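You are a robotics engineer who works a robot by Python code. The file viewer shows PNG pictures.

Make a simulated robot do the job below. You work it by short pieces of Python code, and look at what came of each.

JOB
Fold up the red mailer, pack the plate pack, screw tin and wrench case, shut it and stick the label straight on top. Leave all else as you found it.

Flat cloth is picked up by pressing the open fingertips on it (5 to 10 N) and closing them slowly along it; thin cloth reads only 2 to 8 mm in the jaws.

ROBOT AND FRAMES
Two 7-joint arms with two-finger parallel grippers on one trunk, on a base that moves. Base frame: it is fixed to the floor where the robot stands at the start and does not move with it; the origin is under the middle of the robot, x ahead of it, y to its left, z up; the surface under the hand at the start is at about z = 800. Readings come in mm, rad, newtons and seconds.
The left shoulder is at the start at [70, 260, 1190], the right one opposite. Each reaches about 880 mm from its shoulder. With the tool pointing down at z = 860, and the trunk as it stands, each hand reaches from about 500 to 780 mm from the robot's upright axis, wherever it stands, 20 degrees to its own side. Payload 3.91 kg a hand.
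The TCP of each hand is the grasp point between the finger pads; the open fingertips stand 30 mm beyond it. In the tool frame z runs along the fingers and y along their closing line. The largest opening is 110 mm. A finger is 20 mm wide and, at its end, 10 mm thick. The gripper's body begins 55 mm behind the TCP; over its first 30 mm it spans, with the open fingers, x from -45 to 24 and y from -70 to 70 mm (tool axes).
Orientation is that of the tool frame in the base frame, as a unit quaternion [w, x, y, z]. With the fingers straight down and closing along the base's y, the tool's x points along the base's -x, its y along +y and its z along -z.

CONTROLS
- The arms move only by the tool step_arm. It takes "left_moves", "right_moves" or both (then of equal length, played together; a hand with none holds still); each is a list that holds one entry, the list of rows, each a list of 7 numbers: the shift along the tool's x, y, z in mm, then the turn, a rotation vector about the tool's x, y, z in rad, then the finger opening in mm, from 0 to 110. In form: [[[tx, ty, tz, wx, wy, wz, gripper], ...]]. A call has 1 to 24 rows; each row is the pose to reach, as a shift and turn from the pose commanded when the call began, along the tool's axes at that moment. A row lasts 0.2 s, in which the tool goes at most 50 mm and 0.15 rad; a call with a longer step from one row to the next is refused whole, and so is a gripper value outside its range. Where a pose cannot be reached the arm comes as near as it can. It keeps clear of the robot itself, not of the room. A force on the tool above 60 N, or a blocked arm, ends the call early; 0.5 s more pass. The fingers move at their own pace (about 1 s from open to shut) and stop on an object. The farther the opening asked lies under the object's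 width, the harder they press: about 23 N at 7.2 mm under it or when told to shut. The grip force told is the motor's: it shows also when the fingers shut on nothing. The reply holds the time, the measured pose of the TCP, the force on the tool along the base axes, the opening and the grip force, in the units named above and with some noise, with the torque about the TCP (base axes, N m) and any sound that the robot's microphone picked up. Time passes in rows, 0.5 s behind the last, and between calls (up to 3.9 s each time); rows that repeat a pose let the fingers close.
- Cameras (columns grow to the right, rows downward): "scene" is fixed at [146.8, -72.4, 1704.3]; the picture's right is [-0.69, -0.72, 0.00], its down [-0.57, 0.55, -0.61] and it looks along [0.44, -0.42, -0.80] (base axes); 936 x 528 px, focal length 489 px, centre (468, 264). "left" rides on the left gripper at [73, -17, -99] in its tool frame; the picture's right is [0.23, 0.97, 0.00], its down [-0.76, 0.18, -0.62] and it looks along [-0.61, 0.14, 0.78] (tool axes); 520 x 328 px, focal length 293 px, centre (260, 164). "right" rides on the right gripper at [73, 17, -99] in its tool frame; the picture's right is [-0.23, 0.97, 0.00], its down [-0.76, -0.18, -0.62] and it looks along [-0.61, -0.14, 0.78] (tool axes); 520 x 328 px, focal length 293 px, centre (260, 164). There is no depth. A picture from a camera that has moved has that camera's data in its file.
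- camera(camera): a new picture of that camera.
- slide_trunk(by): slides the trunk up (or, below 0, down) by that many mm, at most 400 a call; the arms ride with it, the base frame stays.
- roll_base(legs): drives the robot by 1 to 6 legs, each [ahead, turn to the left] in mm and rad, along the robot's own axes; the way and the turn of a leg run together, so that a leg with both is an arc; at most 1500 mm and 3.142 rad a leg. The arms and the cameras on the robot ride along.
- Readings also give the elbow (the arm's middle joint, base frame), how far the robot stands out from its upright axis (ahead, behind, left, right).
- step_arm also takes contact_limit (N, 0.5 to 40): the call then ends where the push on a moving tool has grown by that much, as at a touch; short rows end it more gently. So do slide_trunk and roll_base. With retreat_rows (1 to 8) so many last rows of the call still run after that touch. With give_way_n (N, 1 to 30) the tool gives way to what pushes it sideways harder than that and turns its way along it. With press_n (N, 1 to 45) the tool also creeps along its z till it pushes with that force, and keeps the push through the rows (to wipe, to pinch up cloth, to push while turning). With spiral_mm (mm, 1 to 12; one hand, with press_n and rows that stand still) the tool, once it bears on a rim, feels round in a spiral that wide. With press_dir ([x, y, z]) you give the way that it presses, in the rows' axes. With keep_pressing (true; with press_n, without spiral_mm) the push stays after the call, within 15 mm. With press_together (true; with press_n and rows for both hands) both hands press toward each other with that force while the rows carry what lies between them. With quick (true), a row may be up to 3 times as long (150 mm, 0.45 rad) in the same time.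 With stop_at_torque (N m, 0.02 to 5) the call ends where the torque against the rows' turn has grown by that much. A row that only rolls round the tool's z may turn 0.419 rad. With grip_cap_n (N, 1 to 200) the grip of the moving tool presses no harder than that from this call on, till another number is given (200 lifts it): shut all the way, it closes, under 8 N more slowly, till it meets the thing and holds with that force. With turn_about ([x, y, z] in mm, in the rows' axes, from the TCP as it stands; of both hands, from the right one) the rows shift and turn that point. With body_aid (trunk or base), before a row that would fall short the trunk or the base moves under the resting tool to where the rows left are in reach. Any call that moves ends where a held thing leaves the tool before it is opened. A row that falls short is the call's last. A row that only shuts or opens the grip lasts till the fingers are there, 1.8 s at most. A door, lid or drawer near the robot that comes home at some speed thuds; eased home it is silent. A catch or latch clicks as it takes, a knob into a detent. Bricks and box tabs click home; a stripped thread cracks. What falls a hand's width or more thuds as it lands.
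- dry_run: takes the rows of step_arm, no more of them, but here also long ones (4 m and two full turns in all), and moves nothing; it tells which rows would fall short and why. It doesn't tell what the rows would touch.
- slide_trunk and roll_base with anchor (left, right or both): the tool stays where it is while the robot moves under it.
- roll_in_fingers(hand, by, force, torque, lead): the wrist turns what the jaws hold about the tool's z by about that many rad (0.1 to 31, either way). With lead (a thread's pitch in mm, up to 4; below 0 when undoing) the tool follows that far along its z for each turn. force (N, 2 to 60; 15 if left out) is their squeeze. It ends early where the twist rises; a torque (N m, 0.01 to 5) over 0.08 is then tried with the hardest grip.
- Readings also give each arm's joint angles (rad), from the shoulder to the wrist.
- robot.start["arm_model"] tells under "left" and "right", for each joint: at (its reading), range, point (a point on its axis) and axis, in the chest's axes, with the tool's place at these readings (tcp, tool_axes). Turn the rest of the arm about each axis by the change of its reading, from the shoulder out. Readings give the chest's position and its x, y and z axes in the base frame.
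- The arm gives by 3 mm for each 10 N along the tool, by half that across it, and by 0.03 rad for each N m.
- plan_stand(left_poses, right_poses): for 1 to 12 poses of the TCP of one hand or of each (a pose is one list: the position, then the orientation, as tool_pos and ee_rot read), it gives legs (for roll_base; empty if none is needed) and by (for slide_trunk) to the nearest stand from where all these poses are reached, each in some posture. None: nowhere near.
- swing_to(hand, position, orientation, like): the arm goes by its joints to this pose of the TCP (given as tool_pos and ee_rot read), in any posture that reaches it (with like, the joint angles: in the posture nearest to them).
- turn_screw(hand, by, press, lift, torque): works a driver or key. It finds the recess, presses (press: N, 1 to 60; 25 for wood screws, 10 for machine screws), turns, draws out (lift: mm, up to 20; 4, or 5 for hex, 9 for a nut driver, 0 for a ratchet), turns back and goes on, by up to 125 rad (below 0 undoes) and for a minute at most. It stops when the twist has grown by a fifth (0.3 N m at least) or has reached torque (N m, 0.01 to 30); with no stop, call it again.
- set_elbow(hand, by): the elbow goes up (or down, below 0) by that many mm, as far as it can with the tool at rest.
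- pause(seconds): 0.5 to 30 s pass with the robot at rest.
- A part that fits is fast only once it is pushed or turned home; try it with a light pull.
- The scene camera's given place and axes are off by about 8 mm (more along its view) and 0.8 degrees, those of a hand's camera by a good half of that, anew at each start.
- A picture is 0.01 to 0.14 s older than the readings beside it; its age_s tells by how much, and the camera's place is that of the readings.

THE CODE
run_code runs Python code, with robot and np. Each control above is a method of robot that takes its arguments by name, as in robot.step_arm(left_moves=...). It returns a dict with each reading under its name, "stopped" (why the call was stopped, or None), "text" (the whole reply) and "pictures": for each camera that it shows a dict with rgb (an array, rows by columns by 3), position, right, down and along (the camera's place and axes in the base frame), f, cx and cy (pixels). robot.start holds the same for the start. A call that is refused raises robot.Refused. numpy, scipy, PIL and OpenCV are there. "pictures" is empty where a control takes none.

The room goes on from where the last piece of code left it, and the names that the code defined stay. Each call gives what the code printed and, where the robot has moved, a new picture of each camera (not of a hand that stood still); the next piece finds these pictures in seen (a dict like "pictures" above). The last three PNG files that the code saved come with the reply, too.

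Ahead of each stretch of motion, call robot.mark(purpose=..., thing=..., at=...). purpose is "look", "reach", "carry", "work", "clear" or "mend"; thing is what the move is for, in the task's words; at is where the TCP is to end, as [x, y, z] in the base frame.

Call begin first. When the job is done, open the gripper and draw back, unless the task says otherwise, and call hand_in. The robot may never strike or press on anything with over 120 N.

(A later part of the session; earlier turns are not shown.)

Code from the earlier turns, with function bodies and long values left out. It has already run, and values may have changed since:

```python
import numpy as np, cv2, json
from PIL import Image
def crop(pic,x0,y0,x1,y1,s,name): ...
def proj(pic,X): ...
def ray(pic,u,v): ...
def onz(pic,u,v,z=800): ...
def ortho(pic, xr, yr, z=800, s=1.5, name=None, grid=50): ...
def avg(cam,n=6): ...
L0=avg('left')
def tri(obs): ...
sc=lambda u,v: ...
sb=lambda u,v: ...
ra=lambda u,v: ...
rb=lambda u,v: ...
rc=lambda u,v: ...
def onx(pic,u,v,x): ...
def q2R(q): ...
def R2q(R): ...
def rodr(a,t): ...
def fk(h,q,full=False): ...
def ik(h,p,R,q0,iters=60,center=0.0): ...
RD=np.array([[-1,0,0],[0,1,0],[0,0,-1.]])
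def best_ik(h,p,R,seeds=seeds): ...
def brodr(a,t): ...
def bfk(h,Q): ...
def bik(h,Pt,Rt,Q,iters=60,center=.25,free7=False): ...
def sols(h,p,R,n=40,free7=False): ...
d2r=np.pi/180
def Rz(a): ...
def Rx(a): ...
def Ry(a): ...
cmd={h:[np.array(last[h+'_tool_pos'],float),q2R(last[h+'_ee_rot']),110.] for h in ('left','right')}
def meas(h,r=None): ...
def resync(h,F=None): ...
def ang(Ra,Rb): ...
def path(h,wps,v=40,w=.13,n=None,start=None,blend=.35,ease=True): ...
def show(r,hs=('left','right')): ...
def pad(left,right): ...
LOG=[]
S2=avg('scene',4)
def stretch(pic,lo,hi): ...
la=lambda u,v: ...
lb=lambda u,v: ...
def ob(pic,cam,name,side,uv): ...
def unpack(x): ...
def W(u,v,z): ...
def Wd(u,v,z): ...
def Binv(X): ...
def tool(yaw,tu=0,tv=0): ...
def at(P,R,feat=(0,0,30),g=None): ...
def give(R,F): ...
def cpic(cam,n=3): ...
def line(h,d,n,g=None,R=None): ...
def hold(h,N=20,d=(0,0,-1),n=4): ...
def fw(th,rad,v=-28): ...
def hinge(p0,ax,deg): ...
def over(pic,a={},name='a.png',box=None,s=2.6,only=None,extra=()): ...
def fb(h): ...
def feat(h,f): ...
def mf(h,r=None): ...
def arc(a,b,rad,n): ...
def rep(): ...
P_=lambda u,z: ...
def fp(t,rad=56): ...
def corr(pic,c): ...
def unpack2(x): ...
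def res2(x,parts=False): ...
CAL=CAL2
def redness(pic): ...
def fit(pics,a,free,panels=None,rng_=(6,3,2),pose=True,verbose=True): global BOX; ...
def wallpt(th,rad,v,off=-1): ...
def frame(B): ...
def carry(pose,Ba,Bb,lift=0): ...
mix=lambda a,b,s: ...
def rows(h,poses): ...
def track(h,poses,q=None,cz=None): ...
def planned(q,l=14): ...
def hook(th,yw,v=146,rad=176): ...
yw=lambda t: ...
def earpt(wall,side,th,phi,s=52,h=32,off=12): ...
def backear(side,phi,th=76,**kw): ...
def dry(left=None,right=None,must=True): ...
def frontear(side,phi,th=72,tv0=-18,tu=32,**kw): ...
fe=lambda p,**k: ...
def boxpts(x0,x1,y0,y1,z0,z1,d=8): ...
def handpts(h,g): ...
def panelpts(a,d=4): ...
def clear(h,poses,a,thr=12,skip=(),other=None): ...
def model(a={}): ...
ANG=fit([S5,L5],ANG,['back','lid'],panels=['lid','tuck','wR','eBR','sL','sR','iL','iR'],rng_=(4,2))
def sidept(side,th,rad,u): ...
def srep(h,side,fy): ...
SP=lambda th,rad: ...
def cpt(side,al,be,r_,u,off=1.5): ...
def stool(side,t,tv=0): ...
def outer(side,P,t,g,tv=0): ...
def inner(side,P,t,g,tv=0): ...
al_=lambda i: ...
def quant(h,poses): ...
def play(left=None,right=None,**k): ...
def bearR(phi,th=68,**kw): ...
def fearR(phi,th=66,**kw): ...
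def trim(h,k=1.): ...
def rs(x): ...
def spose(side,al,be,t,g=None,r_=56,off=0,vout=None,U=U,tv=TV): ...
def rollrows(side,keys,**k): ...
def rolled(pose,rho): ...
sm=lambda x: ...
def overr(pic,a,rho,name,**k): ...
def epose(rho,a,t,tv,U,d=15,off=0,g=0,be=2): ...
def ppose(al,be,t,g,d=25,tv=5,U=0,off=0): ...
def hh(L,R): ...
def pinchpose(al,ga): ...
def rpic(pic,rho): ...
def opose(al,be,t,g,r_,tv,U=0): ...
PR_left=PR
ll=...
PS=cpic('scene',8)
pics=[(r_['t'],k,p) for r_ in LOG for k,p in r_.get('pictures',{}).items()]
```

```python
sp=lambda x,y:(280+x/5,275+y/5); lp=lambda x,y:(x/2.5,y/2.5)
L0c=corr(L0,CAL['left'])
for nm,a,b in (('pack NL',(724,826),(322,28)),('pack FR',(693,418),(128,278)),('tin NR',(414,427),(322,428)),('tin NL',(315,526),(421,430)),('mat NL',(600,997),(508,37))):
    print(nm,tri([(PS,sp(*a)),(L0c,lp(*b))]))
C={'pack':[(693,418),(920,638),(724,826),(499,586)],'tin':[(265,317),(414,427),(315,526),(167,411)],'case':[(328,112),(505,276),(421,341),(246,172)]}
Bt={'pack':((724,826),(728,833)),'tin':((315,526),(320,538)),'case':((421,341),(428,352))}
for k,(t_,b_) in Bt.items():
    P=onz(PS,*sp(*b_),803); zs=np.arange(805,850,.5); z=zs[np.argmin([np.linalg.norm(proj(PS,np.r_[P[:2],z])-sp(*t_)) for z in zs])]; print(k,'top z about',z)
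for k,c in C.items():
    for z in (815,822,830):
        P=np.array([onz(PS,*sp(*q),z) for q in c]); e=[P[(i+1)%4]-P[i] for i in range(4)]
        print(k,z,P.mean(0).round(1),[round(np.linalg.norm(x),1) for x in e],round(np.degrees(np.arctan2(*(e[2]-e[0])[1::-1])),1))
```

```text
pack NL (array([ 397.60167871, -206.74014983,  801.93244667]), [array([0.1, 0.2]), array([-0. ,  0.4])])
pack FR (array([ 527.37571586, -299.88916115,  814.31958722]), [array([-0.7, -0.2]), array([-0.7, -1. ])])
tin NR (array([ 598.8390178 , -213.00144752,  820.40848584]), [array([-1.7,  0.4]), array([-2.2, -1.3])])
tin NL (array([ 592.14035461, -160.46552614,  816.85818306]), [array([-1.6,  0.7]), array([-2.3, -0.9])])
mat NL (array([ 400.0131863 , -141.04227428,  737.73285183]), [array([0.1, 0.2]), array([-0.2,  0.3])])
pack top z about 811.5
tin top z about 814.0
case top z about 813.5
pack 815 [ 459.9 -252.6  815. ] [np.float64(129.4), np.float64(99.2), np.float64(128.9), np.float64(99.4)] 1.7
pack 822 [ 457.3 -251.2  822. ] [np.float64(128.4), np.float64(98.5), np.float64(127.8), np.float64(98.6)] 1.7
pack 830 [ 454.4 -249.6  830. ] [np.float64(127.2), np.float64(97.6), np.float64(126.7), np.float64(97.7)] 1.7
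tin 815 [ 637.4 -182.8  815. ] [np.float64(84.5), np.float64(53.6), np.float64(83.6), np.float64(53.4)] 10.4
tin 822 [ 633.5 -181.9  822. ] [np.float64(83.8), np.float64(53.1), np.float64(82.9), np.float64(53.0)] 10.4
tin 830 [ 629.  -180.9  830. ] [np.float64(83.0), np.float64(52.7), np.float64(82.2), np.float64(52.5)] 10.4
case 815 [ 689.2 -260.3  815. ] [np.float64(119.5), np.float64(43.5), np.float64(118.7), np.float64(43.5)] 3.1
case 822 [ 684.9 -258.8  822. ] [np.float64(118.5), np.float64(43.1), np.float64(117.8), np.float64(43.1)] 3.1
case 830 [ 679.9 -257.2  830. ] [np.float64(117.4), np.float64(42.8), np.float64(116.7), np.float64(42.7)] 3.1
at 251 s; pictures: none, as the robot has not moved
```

```python
IT={'pack':dict(c=np.array([460.5,-253]),a=1.7,w=99.5,l=129.5,top=813),'tin':dict(c=np.array([636.5,-182.6]),a=10.4,w=53.5,l=84,top=817),'case':dict(c=np.array([689,-260.3]),a=3.1,w=43.5,l=119,top=815)}
print(robot.start['arm_model']['left']['joints'][6] if 'joints' in robot.start['arm_model']['left'] else list(robot.start['arm_model']['left'].keys()))
pl,Rl=meas('left')
def RW(yaw): return Rz(yaw)@RD
for y_ in (360,180):
    mid=tool(270+(y_-270)*.5)
    wp=[(pl+[0,0,100],Rl,40),(np.array([470,-430,960]),mid,80),(np.r_[IT['pack']['c'],900],RW(y_+1.7),110),(np.r_[IT['pack']['c'],835],None,None),(np.r_[IT['pack']['c'],950],None,None),(W(4,-38,150),tool(y_),None),(W(4,-38,36),None,None),(W(4,-38,150),None,None),(np.r_[IT['tin']['c'],950],RW(y_+10.4),None),(np.r_[IT['tin']['c'],835],None,None),(W(4,55,150),tool(y_),None),(W(4,55,36),None,None),(W(4,55,150),None,None),(np.r_[IT['case']['c'],950],RW(y_+3.1),None),(np.r_[IT['case']['c'],835],None,None)]
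    st_=[pl,Rl,0]; q=None
    for w_ in wp:
        P=path('left',[w_],start=st_); st_=P[-1]; tr=track('left',P,q=q); q=tr[-1][0]; print(y_,np.round(w_[0]),q.round(2),round(min(x[1] for x in tr),2))
```

```text
['at', 'range', 'point', 'axis', 'slides', 'tcp', 'tool_axes', 'A', 'Pp']
360 [ 488. -604.  934.] [ 1.75  0.01 -1.89  1.6  -1.11  0.16  1.57] 0.34
360 [ 470 -430  960] [ 1.94  0.34 -2.08  1.95 -1.1   0.19  2.31] 0.36
360 [ 460. -253.  900.] [ 1.83  0.77 -2.16  1.96 -1.13  0.03  2.73] 0.28
360 [ 460. -253.  835.] [ 1.65  0.76 -2.13  1.87 -1.08 -0.08  2.66] 0.28
360 [ 460. -253.  950.] [ 1.94  0.79 -2.12  2.   -1.21  0.12  2.75] 0.25
360 [ 491. -673.  950.] [ 1.71 -0.27 -1.77  1.21 -1.39  0.21  3.  ] -1.0
360 [ 491. -673.  836.] [ 1.47 -0.29 -1.85  1.06 -1.3   0.04  2.9 ] 0.0
360 [ 491. -673.  950.] [ 1.71 -0.27 -1.77  1.21 -1.39  0.21  3.  ] 0.0
360 [ 636. -183.  950.] [ 1.81  0.47 -2.28  0.97 -1.18  0.51  2.26] 0.0
360 [ 636. -183.  835.] [ 1.56  0.44 -2.2   0.81 -1.07  0.42  2.22] 0.29
360 [ 494. -580.  950.] [ 1.66 -0.   -1.68  1.48 -1.47  0.11  3.  ] -1.0
360 [ 494. -580.  836.] [ 1.49 -0.03 -1.85  1.39 -1.29 -0.02  2.95] 0.0
360 [ 494. -580.  950.] [ 1.66 -0.   -1.68  1.48 -1.47  0.11  3.  ] -1.0
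360 [ 689. -260.  950.] [ 1.71  0.15 -2.48  0.55 -1.14  0.82  2.14] 0.0
360 [ 689. -260.  835.] [ 1.47  0.1  -2.57  0.37 -0.93  0.85  2.23] 0.0
180 [ 488. -604.  934.] [ 1.75  0.01 -1.89  1.6  -1.11  0.16  1.57] 0.34
180 [ 470 -430  960] [ 1.97  0.32 -2.14  1.95 -1.03  0.21  0.75] 0.38
180 [ 460. -253.  900.] [ 1.87  0.75 -2.22  1.96 -1.08  0.04 -0.41] 0.33
180 [ 460. -253.  835.] [ 1.68  0.75 -2.17  1.87 -1.04 -0.07 -0.47] 0.36
180 [ 460. -253.  950.] [ 1.95  0.78 -2.15  2.   -1.19  0.13 -0.39] 0.28
180 [ 491. -673.  950.] [ 1.87 -0.3  -2.05  1.31 -1.08  0.42  0.03] 0.1
180 [ 491. -673.  836.] [ 1.6  -0.34 -2.11  1.15 -1.07  0.25 -0.07] 0.07
180 [ 491. -673.  950.] [ 1.84 -0.29 -2.    1.29 -1.15  0.39 -0.01] 0.08
180 [ 636. -183.  950.] [ 1.82  0.47 -2.31  0.98 -1.16  0.52 -0.86] 0.14
180 [ 636. -183.  835.] [ 1.56  0.44 -2.22  0.81 -1.06  0.43 -0.91] 0.28
180 [ 494. -580.  950.] [ 1.87 -0.05 -2.02  1.57 -1.1   0.3   0.01] 0.31
180 [ 494. -580.  836.] [ 1.64 -0.09 -2.12  1.45 -1.02  0.14 -0.06] 0.31
180 [ 494. -580.  950.] [ 1.87 -0.05 -2.03  1.58 -1.09  0.3   0.01] 0.32
180 [ 689. -260.  950.] [ 1.72  0.15 -2.5   0.57 -1.13  0.82 -0.99] 0.07
180 [ 689. -260.  835.] [ 1.47  0.1  -2.57  0.37 -0.93  0.85 -0.91] 0.0
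at 251 s; pictures: none, as the robot has not moved
```

```python
cmd['left'][0]=pl-[0,0,8.5]; cl=list(cmd['left'])
pk=IT['pack']
LP=path('left',[(pl+Wd(-8,8,70),Rl,20),(pl+Wd(-20,70,112),tool(283,-4),45),(np.array([462,-390,935]),RW(330),90),(np.r_[pk['c'][0],pk['c'][1]-12,905],RW(358),110),(np.r_[pk['c'],885],RW(360+pk['a']),110)],v=42,w=.135,start=[pl+[0,0,0],Rl,0])
LP=[cl]*3+LP
pr,Rr=meas('right'); cr=list(cmd['right'])
r0=[list(at(W(6,-120.3,z),stool(-1,0,-19),g=g)) for z,g in ((4,8),(9,18),(12,30))]
RP_=r0+path('right',[at(W(0,-121,105),stool(-1,0,-17),g=30),at(W(0,-200,165),tool(195,4,-8),g=30),at(W(45,-275,235),tool(228,6,0),g=30)],v=36,start=r0[-1])
LP,RP_=pad(LP,RP_); print(len(LP))
clear('left',LP[4:],ANG,thr=16); clear('right',RP_[4:],ANG,thr=16); hh(LP,RP_)
print([round(x[2][3][1]) for x in track('right',RP_)])
dry(LP,RP_)
robot.mark(purpose='reach',thing='plate pack',at=list(map(float,np.r_[pk['c'],835])))
r=play(LP,RP_)
PS=cpic('scene',5); PL=cpic('left',4); PR=cpic('right')
Image.fromarray(PL['rgb']).resize((1300,820),Image.LANCZOS).save('b.png')
A3=fit([PS],ANG,['back','front'],panels=['back','lid','tuck','wL','wR','front','sL','sR'],rng_=(3,2,1.5),pose=True)
over(PS,A3,'a.png',box=(440,110,660,360),s=4)
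```

```text
20
clear: {}
clear: {('f+', 'eFR'): (15.6, 0), ('f+', 'eBR'): (15.6, 0), ('f+', 'sR'): (12.3, 0), ('f-', 'eFR'): (14.4, 0), ('f-', 'eBR'): (14.4, 0), ('f-', 'iR'): (5.1, 1), ('f-', 'sR'): (11.8, 1)}
hand to hand [49, 49, 49, 50, 55, 78, 112, 157, 205, 244, 282, 319, 356, 392, 424, 453, 484, 515, 538, 546]
[-957, -956, -955, -955, -956, -966, -987, -1015, -1043, -1062, -1072, -1077, -1077, -1074, -1072, -1072, -1072, -1072, -1072, -1072]
DRY every row is in reach
t 255.4 stopped: None
  left [ 463.2 -252.3  885.5] err [2.7 0.7 0.5] 0.01 F [0.3, -0.8, 0.6] T [-0.01, -0.01, 0.02] gap 109.9 0.1 q [ 1.75  0.78 -2.07  1.94 -1.19 -0.01  2.7 ]
  right [ 526.5 -909.3 1067.7] err [2.1 5.2 2.9] 0.008 F [0.7, 0.1, -0.1] T [-0.04, 0.01, 0.02] gap 30.1 0.1 q [ 2.15  0.72 -2.1   1.74 -1.29  0.45 -1.39]
   left joints allow a turn about the tool's z of : [5.76, -0.349]
   right joints allow a turn about the tool's z of : [4.363, -1.745]
fit [ 489.1 -634.2   -1.8] {'front': np.float64(85.8), 'back': np.float64(89.0), 'lid': -5.1, 'wL': 11.2, 'eBL': 90.0, 'eFL': 90.0, 'sL': 90.0, 'iL': 180.0, 'eBR': 90, 'eFR': 90, 'tuck': -0.3, 'sR': 90, 'iR': 180} n [232] med 0.22
at 255 s; pictures: scene, right, left, b.png, a.png
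```

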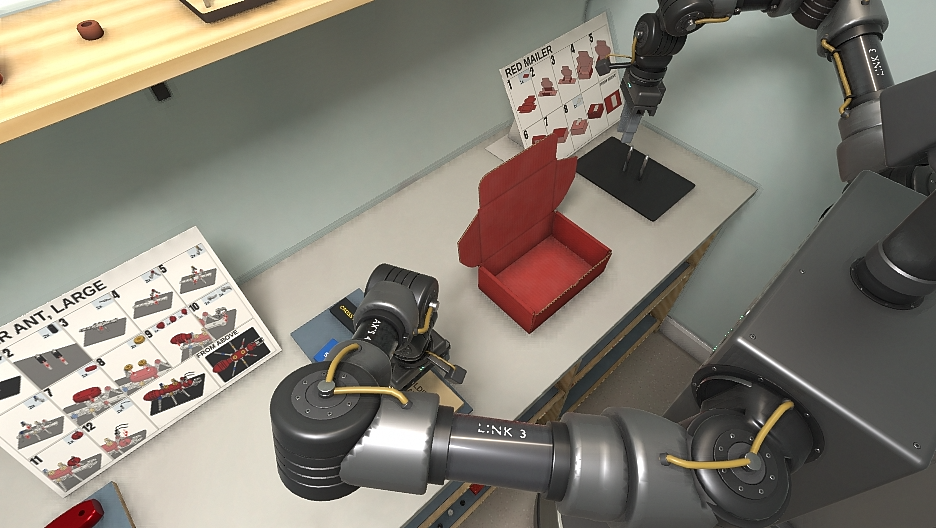

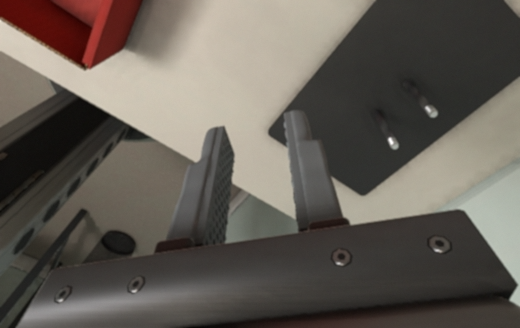

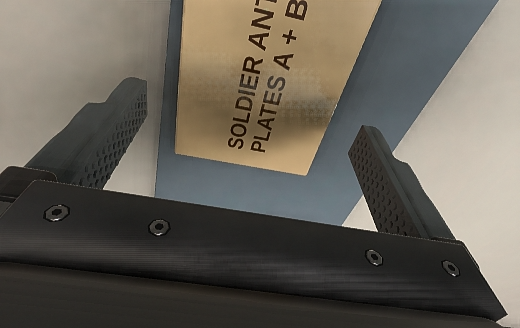

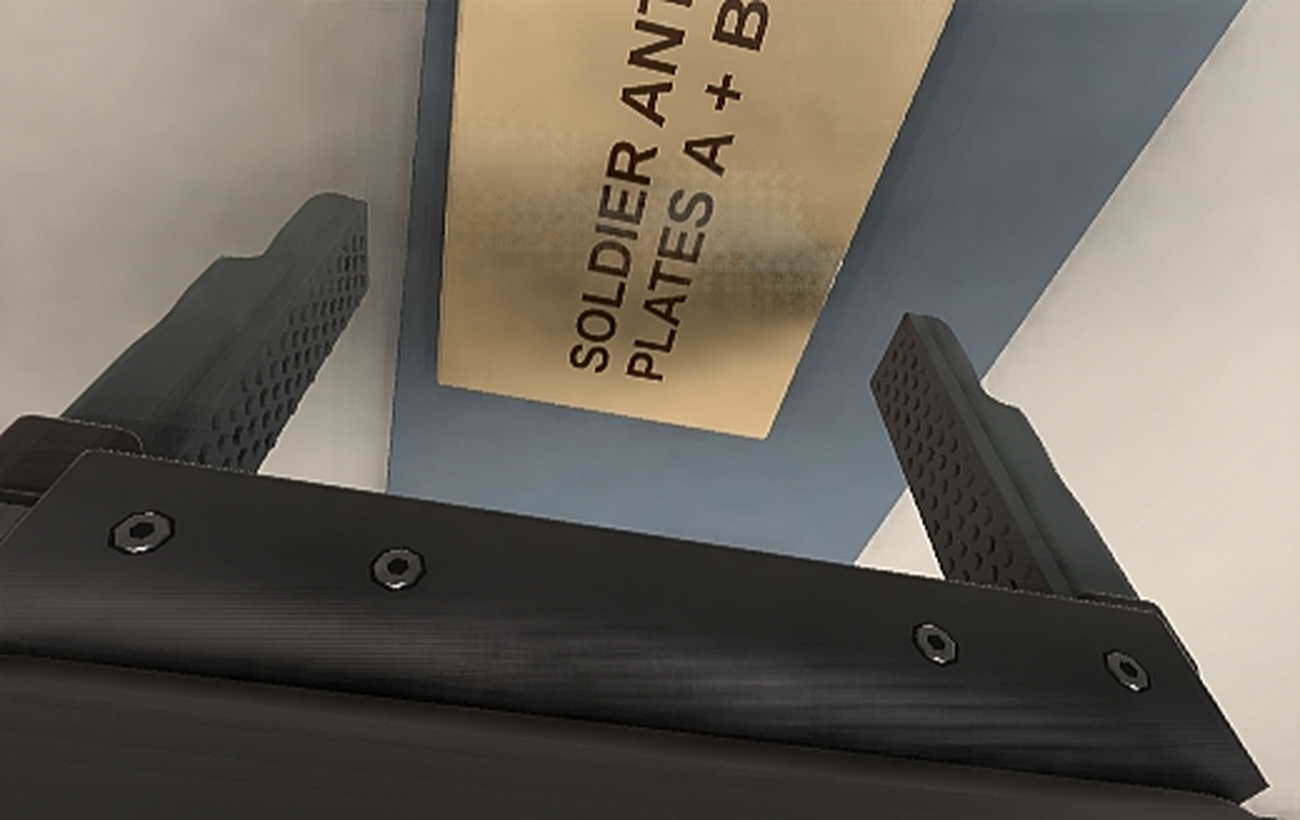

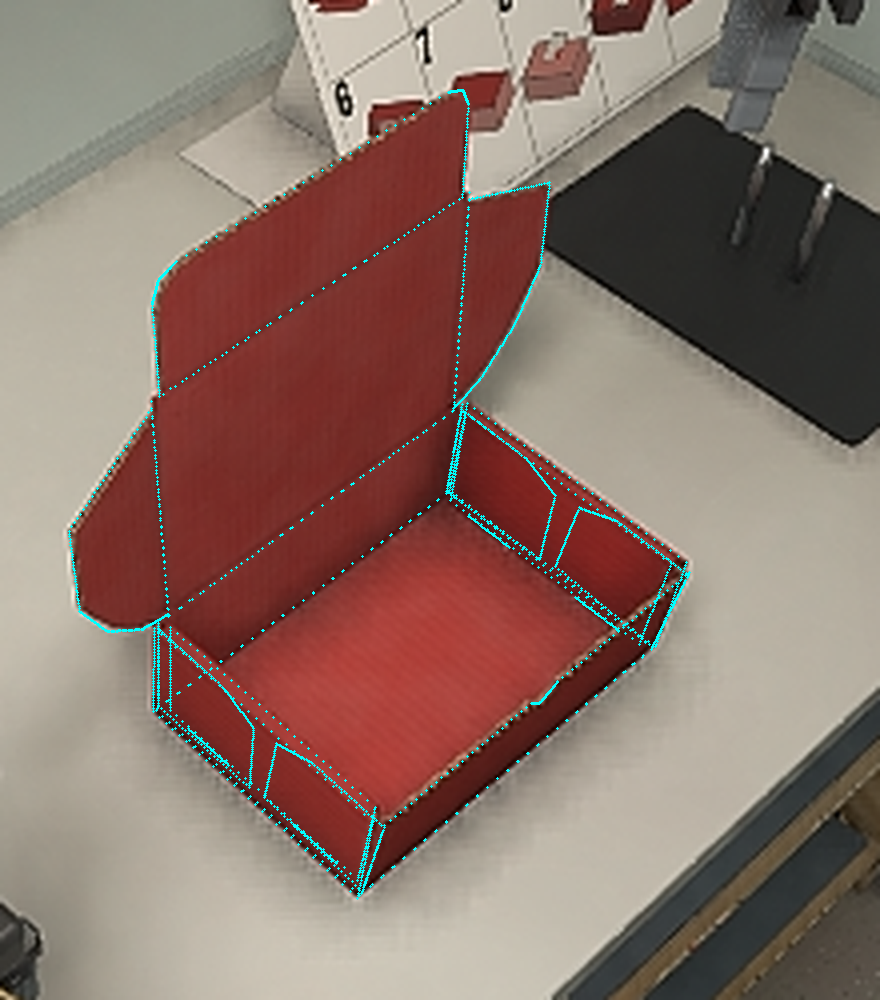

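```python
ANG.update({k:float(v) for k,v in A3.items()})
PS0=corr(S2,CAL['scene'])
print(tri([(PS,sp(693,418)),(PL,lp(438,383))]),tri([(PS,sp(499,586)),(PL,lp(767,439))]))
for z in (811,815,819):
    P=[onz(PL,*lp(*q),z) for q in ((438,383),(767,439),(459,0),(952,0))]
    print(z,[p[:2].round(1).tolist() for p in P],'w',np.linalg.norm(P[1]-P[0]).round(1),'ang',np.degrees(np.arctan2(*((P[0]-P[2])+(P[1]-P[3]))[1::-1])).round(1))
for z in (800,803,806):
    print('mat',z,[onz(PL,*lp(*q),z)[:2].round(1).tolist() for q in ((426,0),(388,490),(1247,0),(857,564))],[onz(PS,*sp(*q),z)[:2].round(1).tolist() for q in ((397,63),(966,676),(52,295),(600,996))])
```

```text
(array([ 521.71753833, -297.55824232,  823.91225147]), [array([-0.1,  0.3]), array([-0.8,  0.2])]) (array([ 519.52270617, -199.8641535 ,  822.81452029]), [array([0., 0.]), array([-0.1,  0.1])])
811 [[531.8, -299.0], [528.8, -194.7], [426.9, -302.5], [400.3, -199.5]] w 104.3 ang 2.0
815 [[528.6, -298.4], [525.6, -196.5], [426.0, -301.8], [400.0, -201.1]] w 101.9 ang 2.0
819 [[525.4, -297.8], [522.5, -198.2], [425.1, -301.1], [399.7, -202.7]] w 99.6 ang 2.0
mat 800 [[431.2, -311.7], [593.7, -314.3], [384.0, -129.0], [591.1, -132.1]] [[760.2, -320.2], [377.9, -310.4], [763.4, -144.3], [383.7, -137.1]]
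mat 803 [[430.5, -311.0], [590.5, -313.7], [384.0, -131.2], [587.9, -134.3]] [[758.1, -319.4], [377.1, -309.6], [761.3, -144.1], [382.8, -136.9]]
mat 806 [[429.8, -310.4], [587.2, -313.0], [384.1, -133.5], [584.7, -136.6]] [[756.0, -318.6], [376.3, -308.8], [759.3, -143.8], [382.0, -136.7]]
at 255 s; pictures: none, as the robot has not moved
```

```python
pk.update(c=np.array([457,-250.9]),a=1.8,top=823)
trim('left',.7)
P=path('left',[(np.r_[pk['c'],862],RW(361.8),110),(np.r_[pk['c'],840],None,110)],v=14)
r=play(P,None,contact_limit=5)
if not r['stopped']:
    r=play([[cmd['left'][0],cmd['left'][1],85]]*2,None)
PL=cpic('left')
```

```text
t 257.7 stopped: stopped in row 6 (left hand): the force on the tool changed by as much as was asked; the commanded pose now lies on the row's line, as far along as the tool got
  left [ 457.3 -249.4  852.1] err [ 0.1 -0.   0. ] 0.0 F [0.4, -0.1, 0.1] T [0.05, -0.03, -0.04] gap 109.9 0.0 q [ 1.67  0.79 -2.08  1.92 -1.15 -0.08  2.68]
  right [ 526.2 -909.2 1067.9] err [1.8 5.3 3.1] 0.008 F [-0.2, -0.7, -0.5] T [-0.02, 0.02, 0.0] gap 30.1 0.0 q [ 2.15  0.72 -2.1   1.74 -1.29  0.45 -1.39]
   left joints allow a turn about the tool's z of : [5.76, -0.349]
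   stopped in row 6 (left hand) : the force on the tool changed by as much as was asked; the commanded pose now lies on the row's line, as far along as the tool got
at 258 s; pictures: scene, left
```

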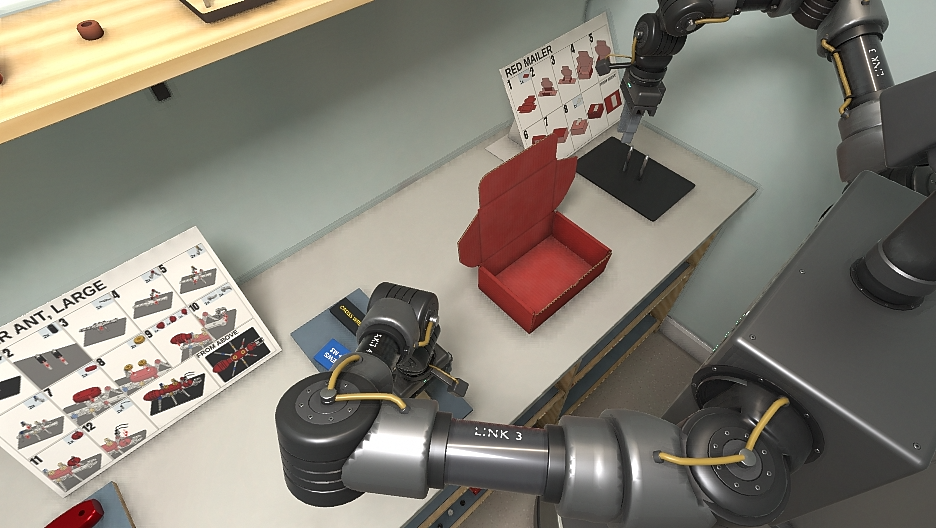

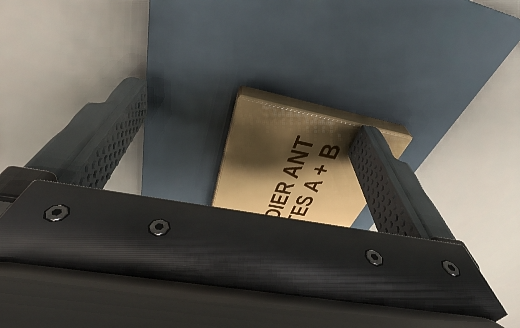

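```python
PL=cpic('left',4); PS2=cpic('scene',5)
Image.fromarray(PL['rgb']).resize((1300,820),Image.LANCZOS).save('b.png'); crop(PS2,280,275,490,485,5,'a.png')
print(PL['position'],r['text'])
for z in (815,823): print(z,[onz(PL,*q,z).round(1).tolist() for q in ((239,95),(410,142),(213,205),(370,215))])
print([onz(PL,*q,806).round(1).tolist() for q in ((149,5),(141,195),(519,17),(470,0),(412,172))])
```

```text
[ 379.47746991 -268.88415509  954.73171981] t: 257.7
left_tool_pos: [457.3, -249.4, 852.1]
left_ee_rot: [-0.002, -0.014, 1.0, 0.005]
left_force: [0.4, -0.1, 0.1]
left_ft_torque: [0.05, -0.03, -0.04]
left_finger_gap: 109.9
left_grasp_force: 0.0
left_joint angles: [1.669, 0.789, -2.075, 1.916, -1.15, -0.08, 2.683]
left_elbow: [343.7, -75.3, 1218.4]
right_tool_pos: [526.2, -909.2, 1067.9]
right_ee_rot: [-0.046, 0.918, 0.393, 0.019]
right_force: [-0.2, -0.7, -0.5]
right_ft_torque: [-0.02, 0.02, 0.0]
right_finger_gap: 30.1
right_grasp_force: 0.0
right_joint angles: [2.147, 0.724, -2.098, 1.742, -1.29, 0.45, -1.391]
right_elbow: [329.4, -1076.3, 1355.9]
left joints allow a turn about the tool's z of: [5.76, -0.349]
trunk travel left (down, up): [-715.0, 225.0]
robot x, y, heading: [-6.9, -589.0, 0.014]
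stands out: [619.0, 284.0, 589.0, 572.0]
chest position: [-6.9, -588.4, 1204.3]
chest axes: [[0.9999, 0.0122, 0.0], [-0.0122, 0.9999, 0.0], [0.0, 0.0, 1.0]]
stopped in row 6 (left hand): the force on the tool changed by as much as was asked; the commanded pose now lies on the row's line, as far along as the tool got
815 [[446.6, -261.2, 815.0], [451.1, -159.3, 815.0], [530.6, -261.6, 815.0], [514.1, -151.8, 815.0]]
823 [[442.8, -261.7, 823.0], [447.0, -165.5, 823.0], [521.9, -262.0, 823.0], [506.4, -158.5, 823.0]]
[[418.0, -309.1, 806.0], [542.3, -311.8, 806.0], [380.2, -142.1, 806.0], [379.9, -169.3, 806.0], [477.0, -137.3, 806.0]]
at 258 s; pictures: b.png, a.png
```

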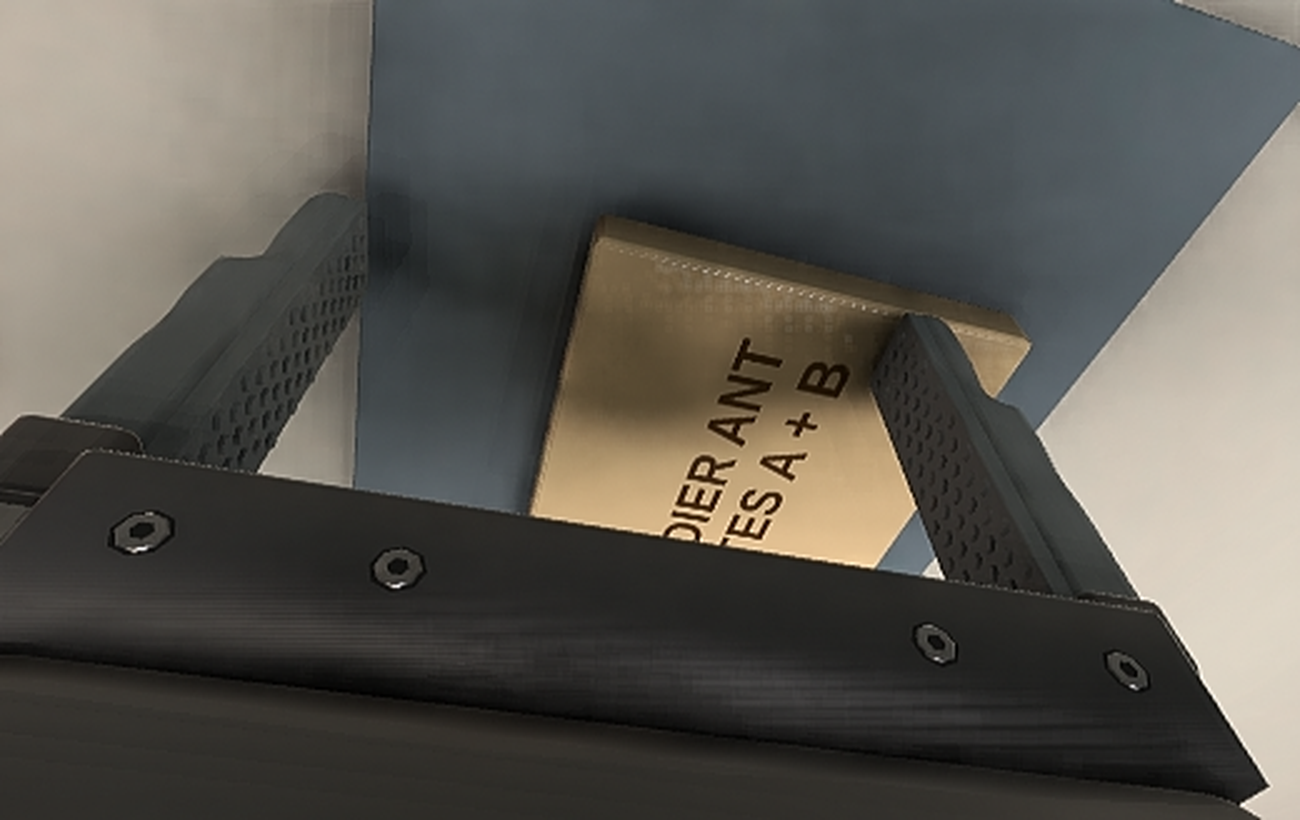

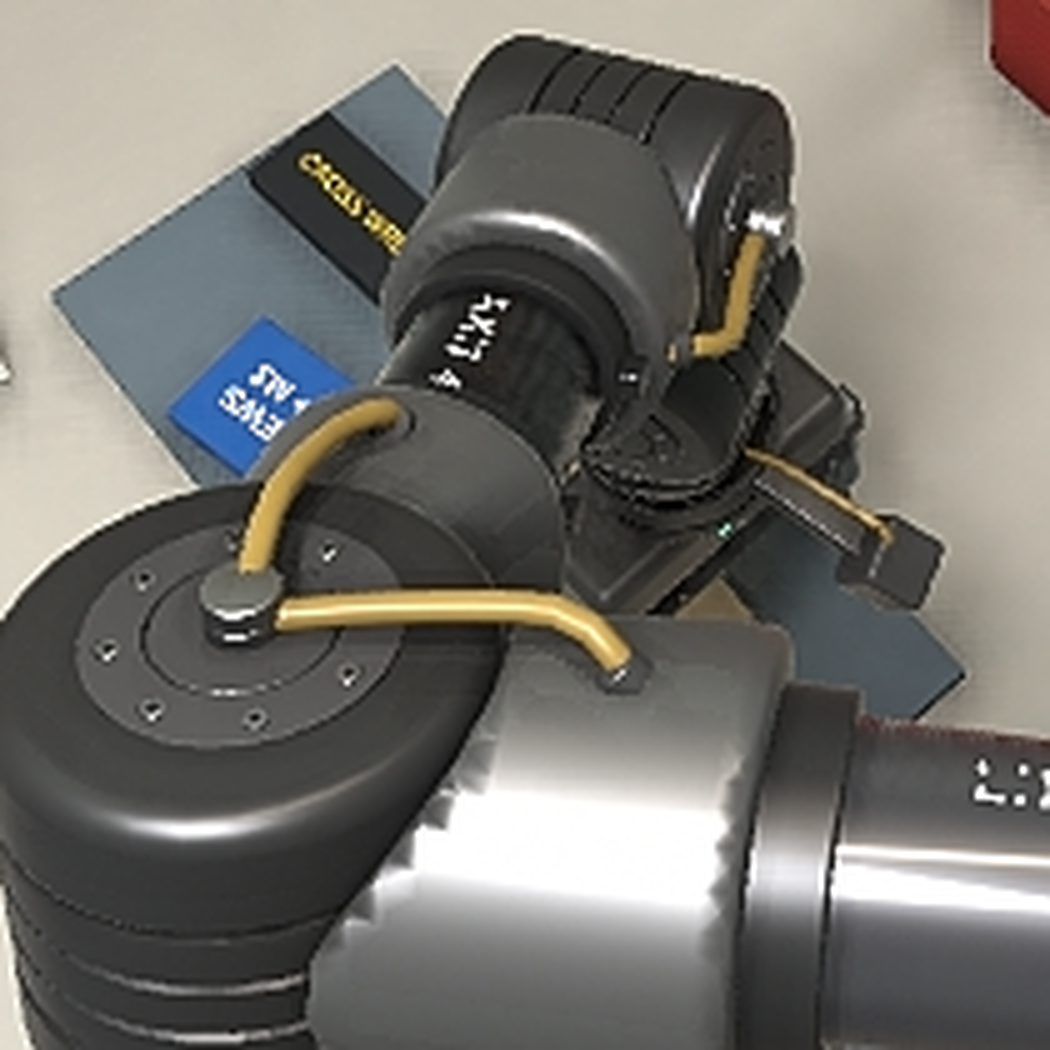

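```python
P=[onz(PL,*lp(*q),822.5)[:2] for q in ((597,237),(1030,346),(533,515),(882,568))]; print(np.round(P,1))
e=(P[2]-P[0])+(P[3]-P[1]); a1=np.degrees(np.arctan2(e[1],e[0])); f=P[1]-P[0]; a2=np.degrees(np.arctan2(f[1],f[0]))-90; a_=(a1+a2)/2
c=(P[0]+P[1])/2+63.8*np.array([np.cos(a_*d2r),np.sin(a_*d2r)]); print(a1,a2,np.linalg.norm(f),c)
pk.update(c=c,a=a_,top=822.5)
p0=cmd['left'][0]
PP=path('left',[(p0+[3,2,16],None,110),(np.r_[c-[5,4],870],RW(360+a_),110),(np.r_[c,862],None,110)],v=24)
robot.mark(purpose='mend',thing='plate pack (it slid away)',at=list(map(float,np.r_[c,840])))
r=play(PP,None)
PL=cpic('left',4)
im=np.array(Image.fromarray(PL['rgb']).resize((1300,820),Image.LANCZOS))
def rectpts(it,z=None): return [np.r_[it['c']+Rz(it['a'])[:2,:2]@[sx*it['l']/2,sy*it['w']/2],z or it['top']] for sx,sy in ((1,1),(1,-1),(-1,-1),(-1,1))]
def showit(pic,its,name,s=2.5):
    im=np.array(Image.fromarray(pic['rgb']).resize((int(520*s),int(328*s)),Image.LANCZOS))
    for it in its:
        X=rectpts(it)
        for a,b in zip(X,X[1:]+X[:1]):
            for q in proj(pic,a+np.linspace(0,1,25)[:,None]*(b-a))*s:
                if np.abs(q).max()<5000: cv2.circle(im,(int(q[0]),int(q[1])),1,(0,255,255),-1)
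    Image.fromarray(im).save(name)
pk.update(l=127.7,w=97.7); showit(PL,IT.values(),'b.png')
```

```text
[[ 442.9 -261.8]
 [ 444.9 -165.4]
 [ 523.4 -261.7]
 [ 521.4 -163.8]]
0.606811222282862 -1.1401719831641373 96.34823732126533 [ 507.70581279 -213.88406339]
t 259.3 stopped: None
  left [ 506.5 -214.1  860.8] err [-1.2 -0.2 -1.2] 0.006 F [0.3, 0.1, -0.4] T [0.01, 0.0, 0.01] gap 109.9 0.1 q [ 1.69  0.79 -2.07  1.69 -1.15  0.04  2.44]
  right [ 526.5 -909.  1067.8] err [2.1 5.5 3. ] 0.008 F [-0.1, -0.4, 0.7] T [0.05, -0.02, -0.03] gap 30.1 0.0 q [ 2.15  0.72 -2.1   1.74 -1.29  0.45 -1.39]
   left joints allow a turn about the tool's z of : [5.585, -0.524]
at 259 s; pictures: scene, left, b.png
```

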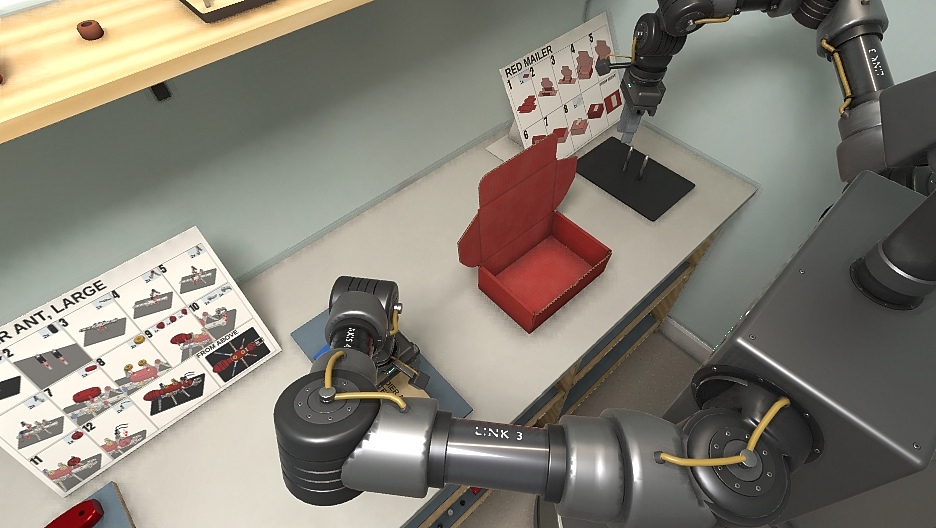

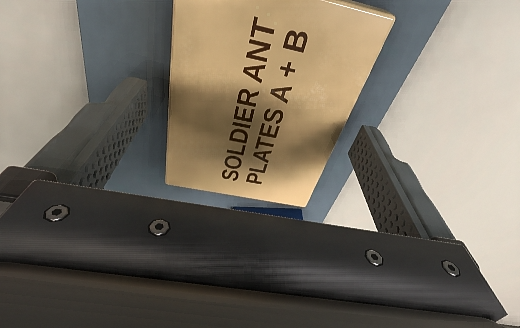

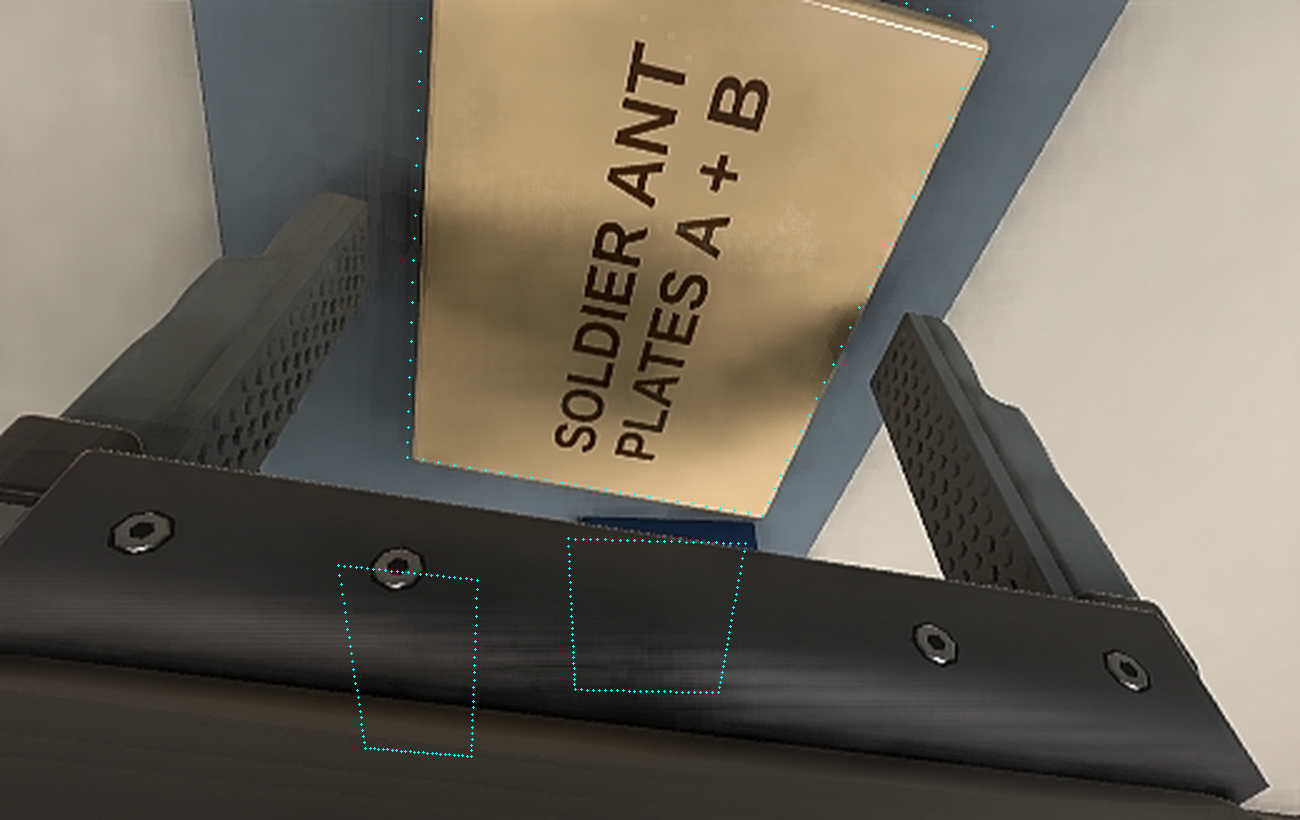

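```python
c=pk['c']+[2.2,1.2]
P=[[np.r_[c,z],cmd['left'][1],110] for z in (858,851,845,841)]
robot.mark(purpose='reach',thing='plate pack',at=list(map(float,P[-1][0])))
r=play(P,None,contact_limit=5)
if not r['stopped']:
    r=play([[cmd['left'][0],cmd['left'][1],84]],None)
PL=cpic('left'); print(meas('left')[0])
```

```text
t 260.7 stopped: None
  left [ 509.2 -214.   840.5] err [-0.7 -1.3 -0.5] 0.005 F [0.7, -0.2, -0.1] T [0.04, 0.01, -0.03] gap 109.9 0.1 q [ 1.64  0.77 -2.07  1.65 -1.12  0.01  2.42]
  right [ 526.4 -909.1 1067.9] err [2.  5.4 3.1] 0.008 F [0.0, -0.7, 0.4] T [0.03, 0.01, 0.01] gap 30.1 0.0 q [ 2.15  0.72 -2.1   1.74 -1.29  0.45 -1.39]
   left joints allow a turn about the tool's z of : [5.585, -0.524]
t 261.2 stopped: None
  left [ 509.4 -214.   840.3] err [-0.5 -1.3 -0.7] 0.005 F [0.6, 0.0, 0.5] T [0.02, 0.01, 0.0] gap 99.6 23.3 q [ 1.64  0.77 -2.07  1.65 -1.12  0.01  2.42]
  right [ 526.4 -909.1 1067.9] err [2.  5.4 3.1] 0.008 F [-0.6, -0.4, -0.5] T [0.01, -0.04, 0.01] gap 30.1 0.1 q [ 2.15  0.72 -2.1   1.74 -1.29  0.45 -1.39]
   left_mean force : [0.32, 0.43, -0.09]
   right_mean force : [0.07, 0.12, -0.06]
   left joints allow a turn about the tool's z of : [5.585, -0.524]
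[ 509.4 -214.   840.3]
at 261 s; pictures: scene, left
```

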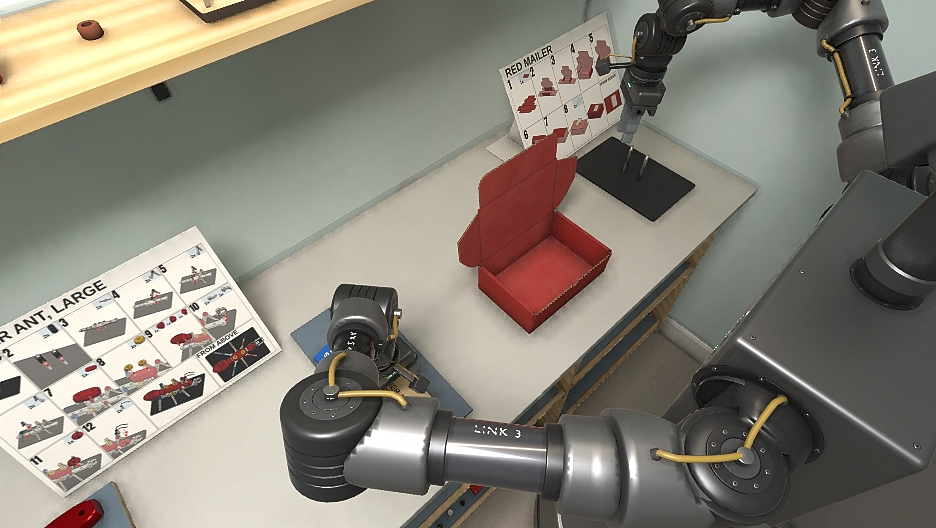

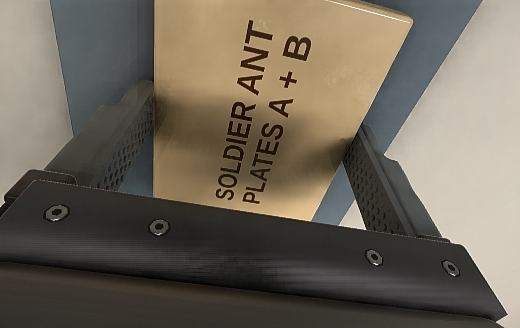

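```python
p0=cmd['left'][0]; VP=33
PP=path('left',[(p0+[-2,-3,45],None,84),(np.array([478,-330,945]),RW(325),84),(W(-14,150,152),tool(280),84),(W(-2,VP+6,140),tool(270),84),(W(0,VP,112),None,84)],v=40,w=.13)
clear('left',PP,ANG,thr=16); dry(PP,None)
robot.mark(purpose='carry',thing='plate pack',at=list(map(float,W(0,VP,38))))
r=play(PP+[PP[-1]]*0,None)
PL=cpic('left',4); over(PL,ANG,'b.png',s=2); print(feat('left',(0,0,30)))
```

```text
clear: {}
DRY every row is in reach
t 265.3 stopped: None
  left [ 490.7 -601.4  913. ] err [ 0.6 -0.2  1. ] 0.004 F [0.2, 0.1, -1.4] T [-0.02, -0.02, 0.04] gap 99.6 23.2 q [ 1.77 -0.1  -2.    1.51 -1.13  0.22  1.58]
  right [ 526.7 -909.  1067.9] err [2.3 5.5 3.1] 0.008 F [-0.2, -0.6, -0.1] T [-0.02, -0.02, 0.01] gap 30.1 0.1 q [ 2.14  0.72 -2.1   1.74 -1.29  0.45 -1.39]
   left joints allow a turn about the tool's z of : [4.887, -1.396]
[ 0.5 32.8 83. ]
at 265 s; pictures: scene, left, b.png
```

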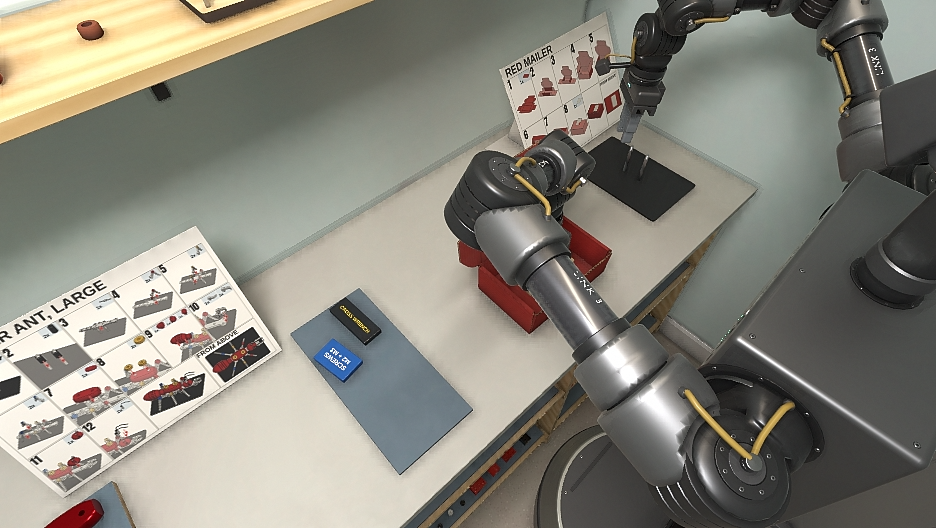

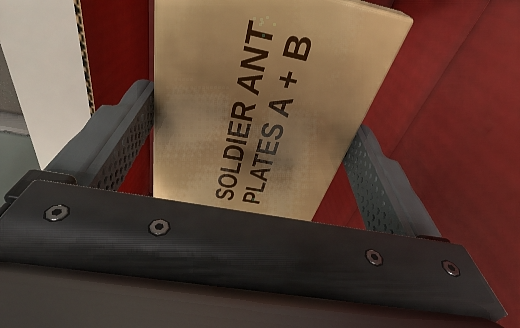

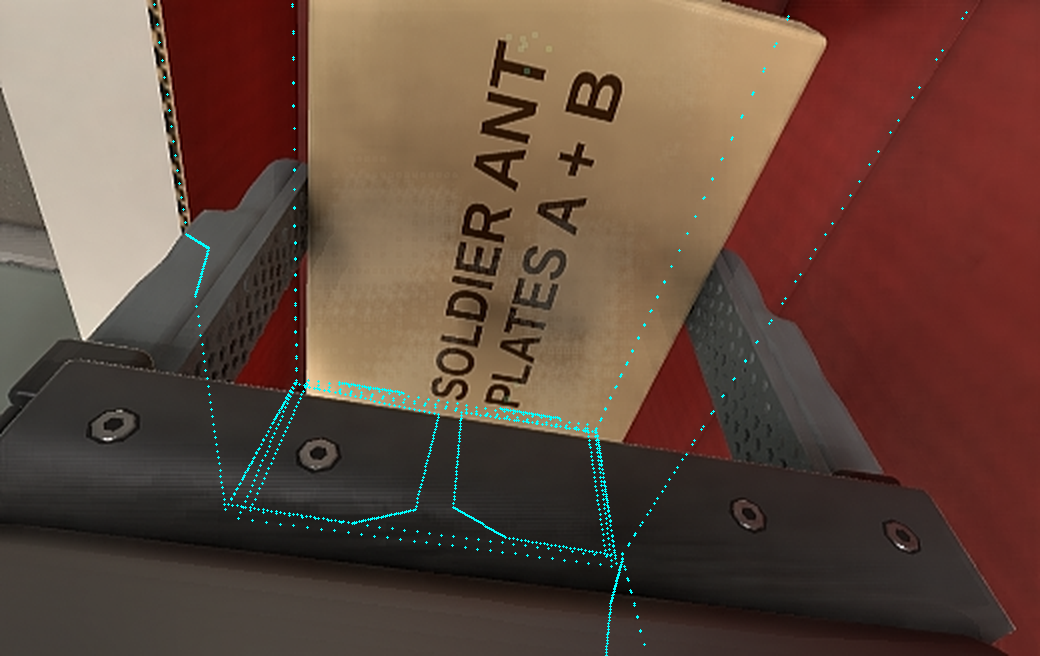

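```python
R_=tool(270)
r=play([[W(0,VP,30+z),R_,84] for z in (74,58,42,28,20)],None)
r=play([[W(0,VP,30+z),R_,84] for z in (14,8,2)],None,contact_limit=4)
print(feat('left',(0,0,30)))
if r['stopped'] and feat('left',(0,0,30))[2]<14:
    r=play([[cmd['left'][0],R_,110]],None)
PL=cpic('left',4); over(PL,ANG,'b.png',s=2)
```

```text
t 266.7 stopped: None
  left [ 489.7 -602.9  850.7] err [-0.4 -1.7  0.7] 0.006 F [-0.3, -0.8, -2.6] T [0.0, 0.03, 0.04] gap 99.6 23.0 q [ 1.65 -0.12 -2.05  1.44 -1.09  0.14  1.54]
  right [ 526.6 -909.4 1067.7] err [2.2 5.1 2.9] 0.008 F [0.2, -0.1, -0.2] T [-0.03, 0.03, -0.01] gap 30.1 0.1 q [ 2.14  0.72 -2.1   1.74 -1.29  0.45 -1.39]
   left joints allow a turn about the tool's z of : [4.712, -1.571]
t 268.2 stopped: stopped in row 3 (left hand): the force on the tool changed by as much as was asked; the commanded pose now lies on the row's line, as far along as the tool got
  left [ 492.3 -601.   836.2] err [-0.  -0.  -0.6] 0.0 F [0.0, 0.0, -2.0] T [-0.03, -0.03, 0.03] gap 99.6 23.1 q [ 1.62 -0.13 -2.07  1.41 -1.08  0.12  1.52]
  right [ 526.5 -909.3 1067.7] err [2.1 5.2 2.9] 0.008 F [0.7, 0.1, -0.4] T [0.01, -0.01, 0.03] gap 30.1 0.0 q [ 2.14  0.72 -2.1   1.74 -1.29  0.45 -1.39]
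   left joints allow a turn about the tool's z of : [4.712, -1.571]
   stopped in row 3 (left hand) : the force on the tool changed by as much as was asked; the commanded pose now lies on the row's line, as far along as the tool got
[ 2.1 33.2  6.2]
t 269.0 stopped: None
  left [ 491.2 -603.7  836.7] err [-1.1 -2.7 -0.1] 0.003 F [-0.1, 1.2, -1.1] T [0.01, 0.0, 0.0] gap 110.1 0.1 q [ 1.62 -0.13 -2.07  1.42 -1.08  0.12  1.52]
  right [ 526.3 -909.5 1067.8] err [1.9 5.  3. ] 0.008 F [0.2, -0.3, 0.4] T [0.02, 0.04, 0.01] gap 30.1 0.1 q [ 2.14  0.72 -2.1   1.74 -1.29  0.45 -1.39]
   left joints allow a turn about the tool's z of : [4.712, -1.571]
at 269 s; pictures: scene, left, b.png
```

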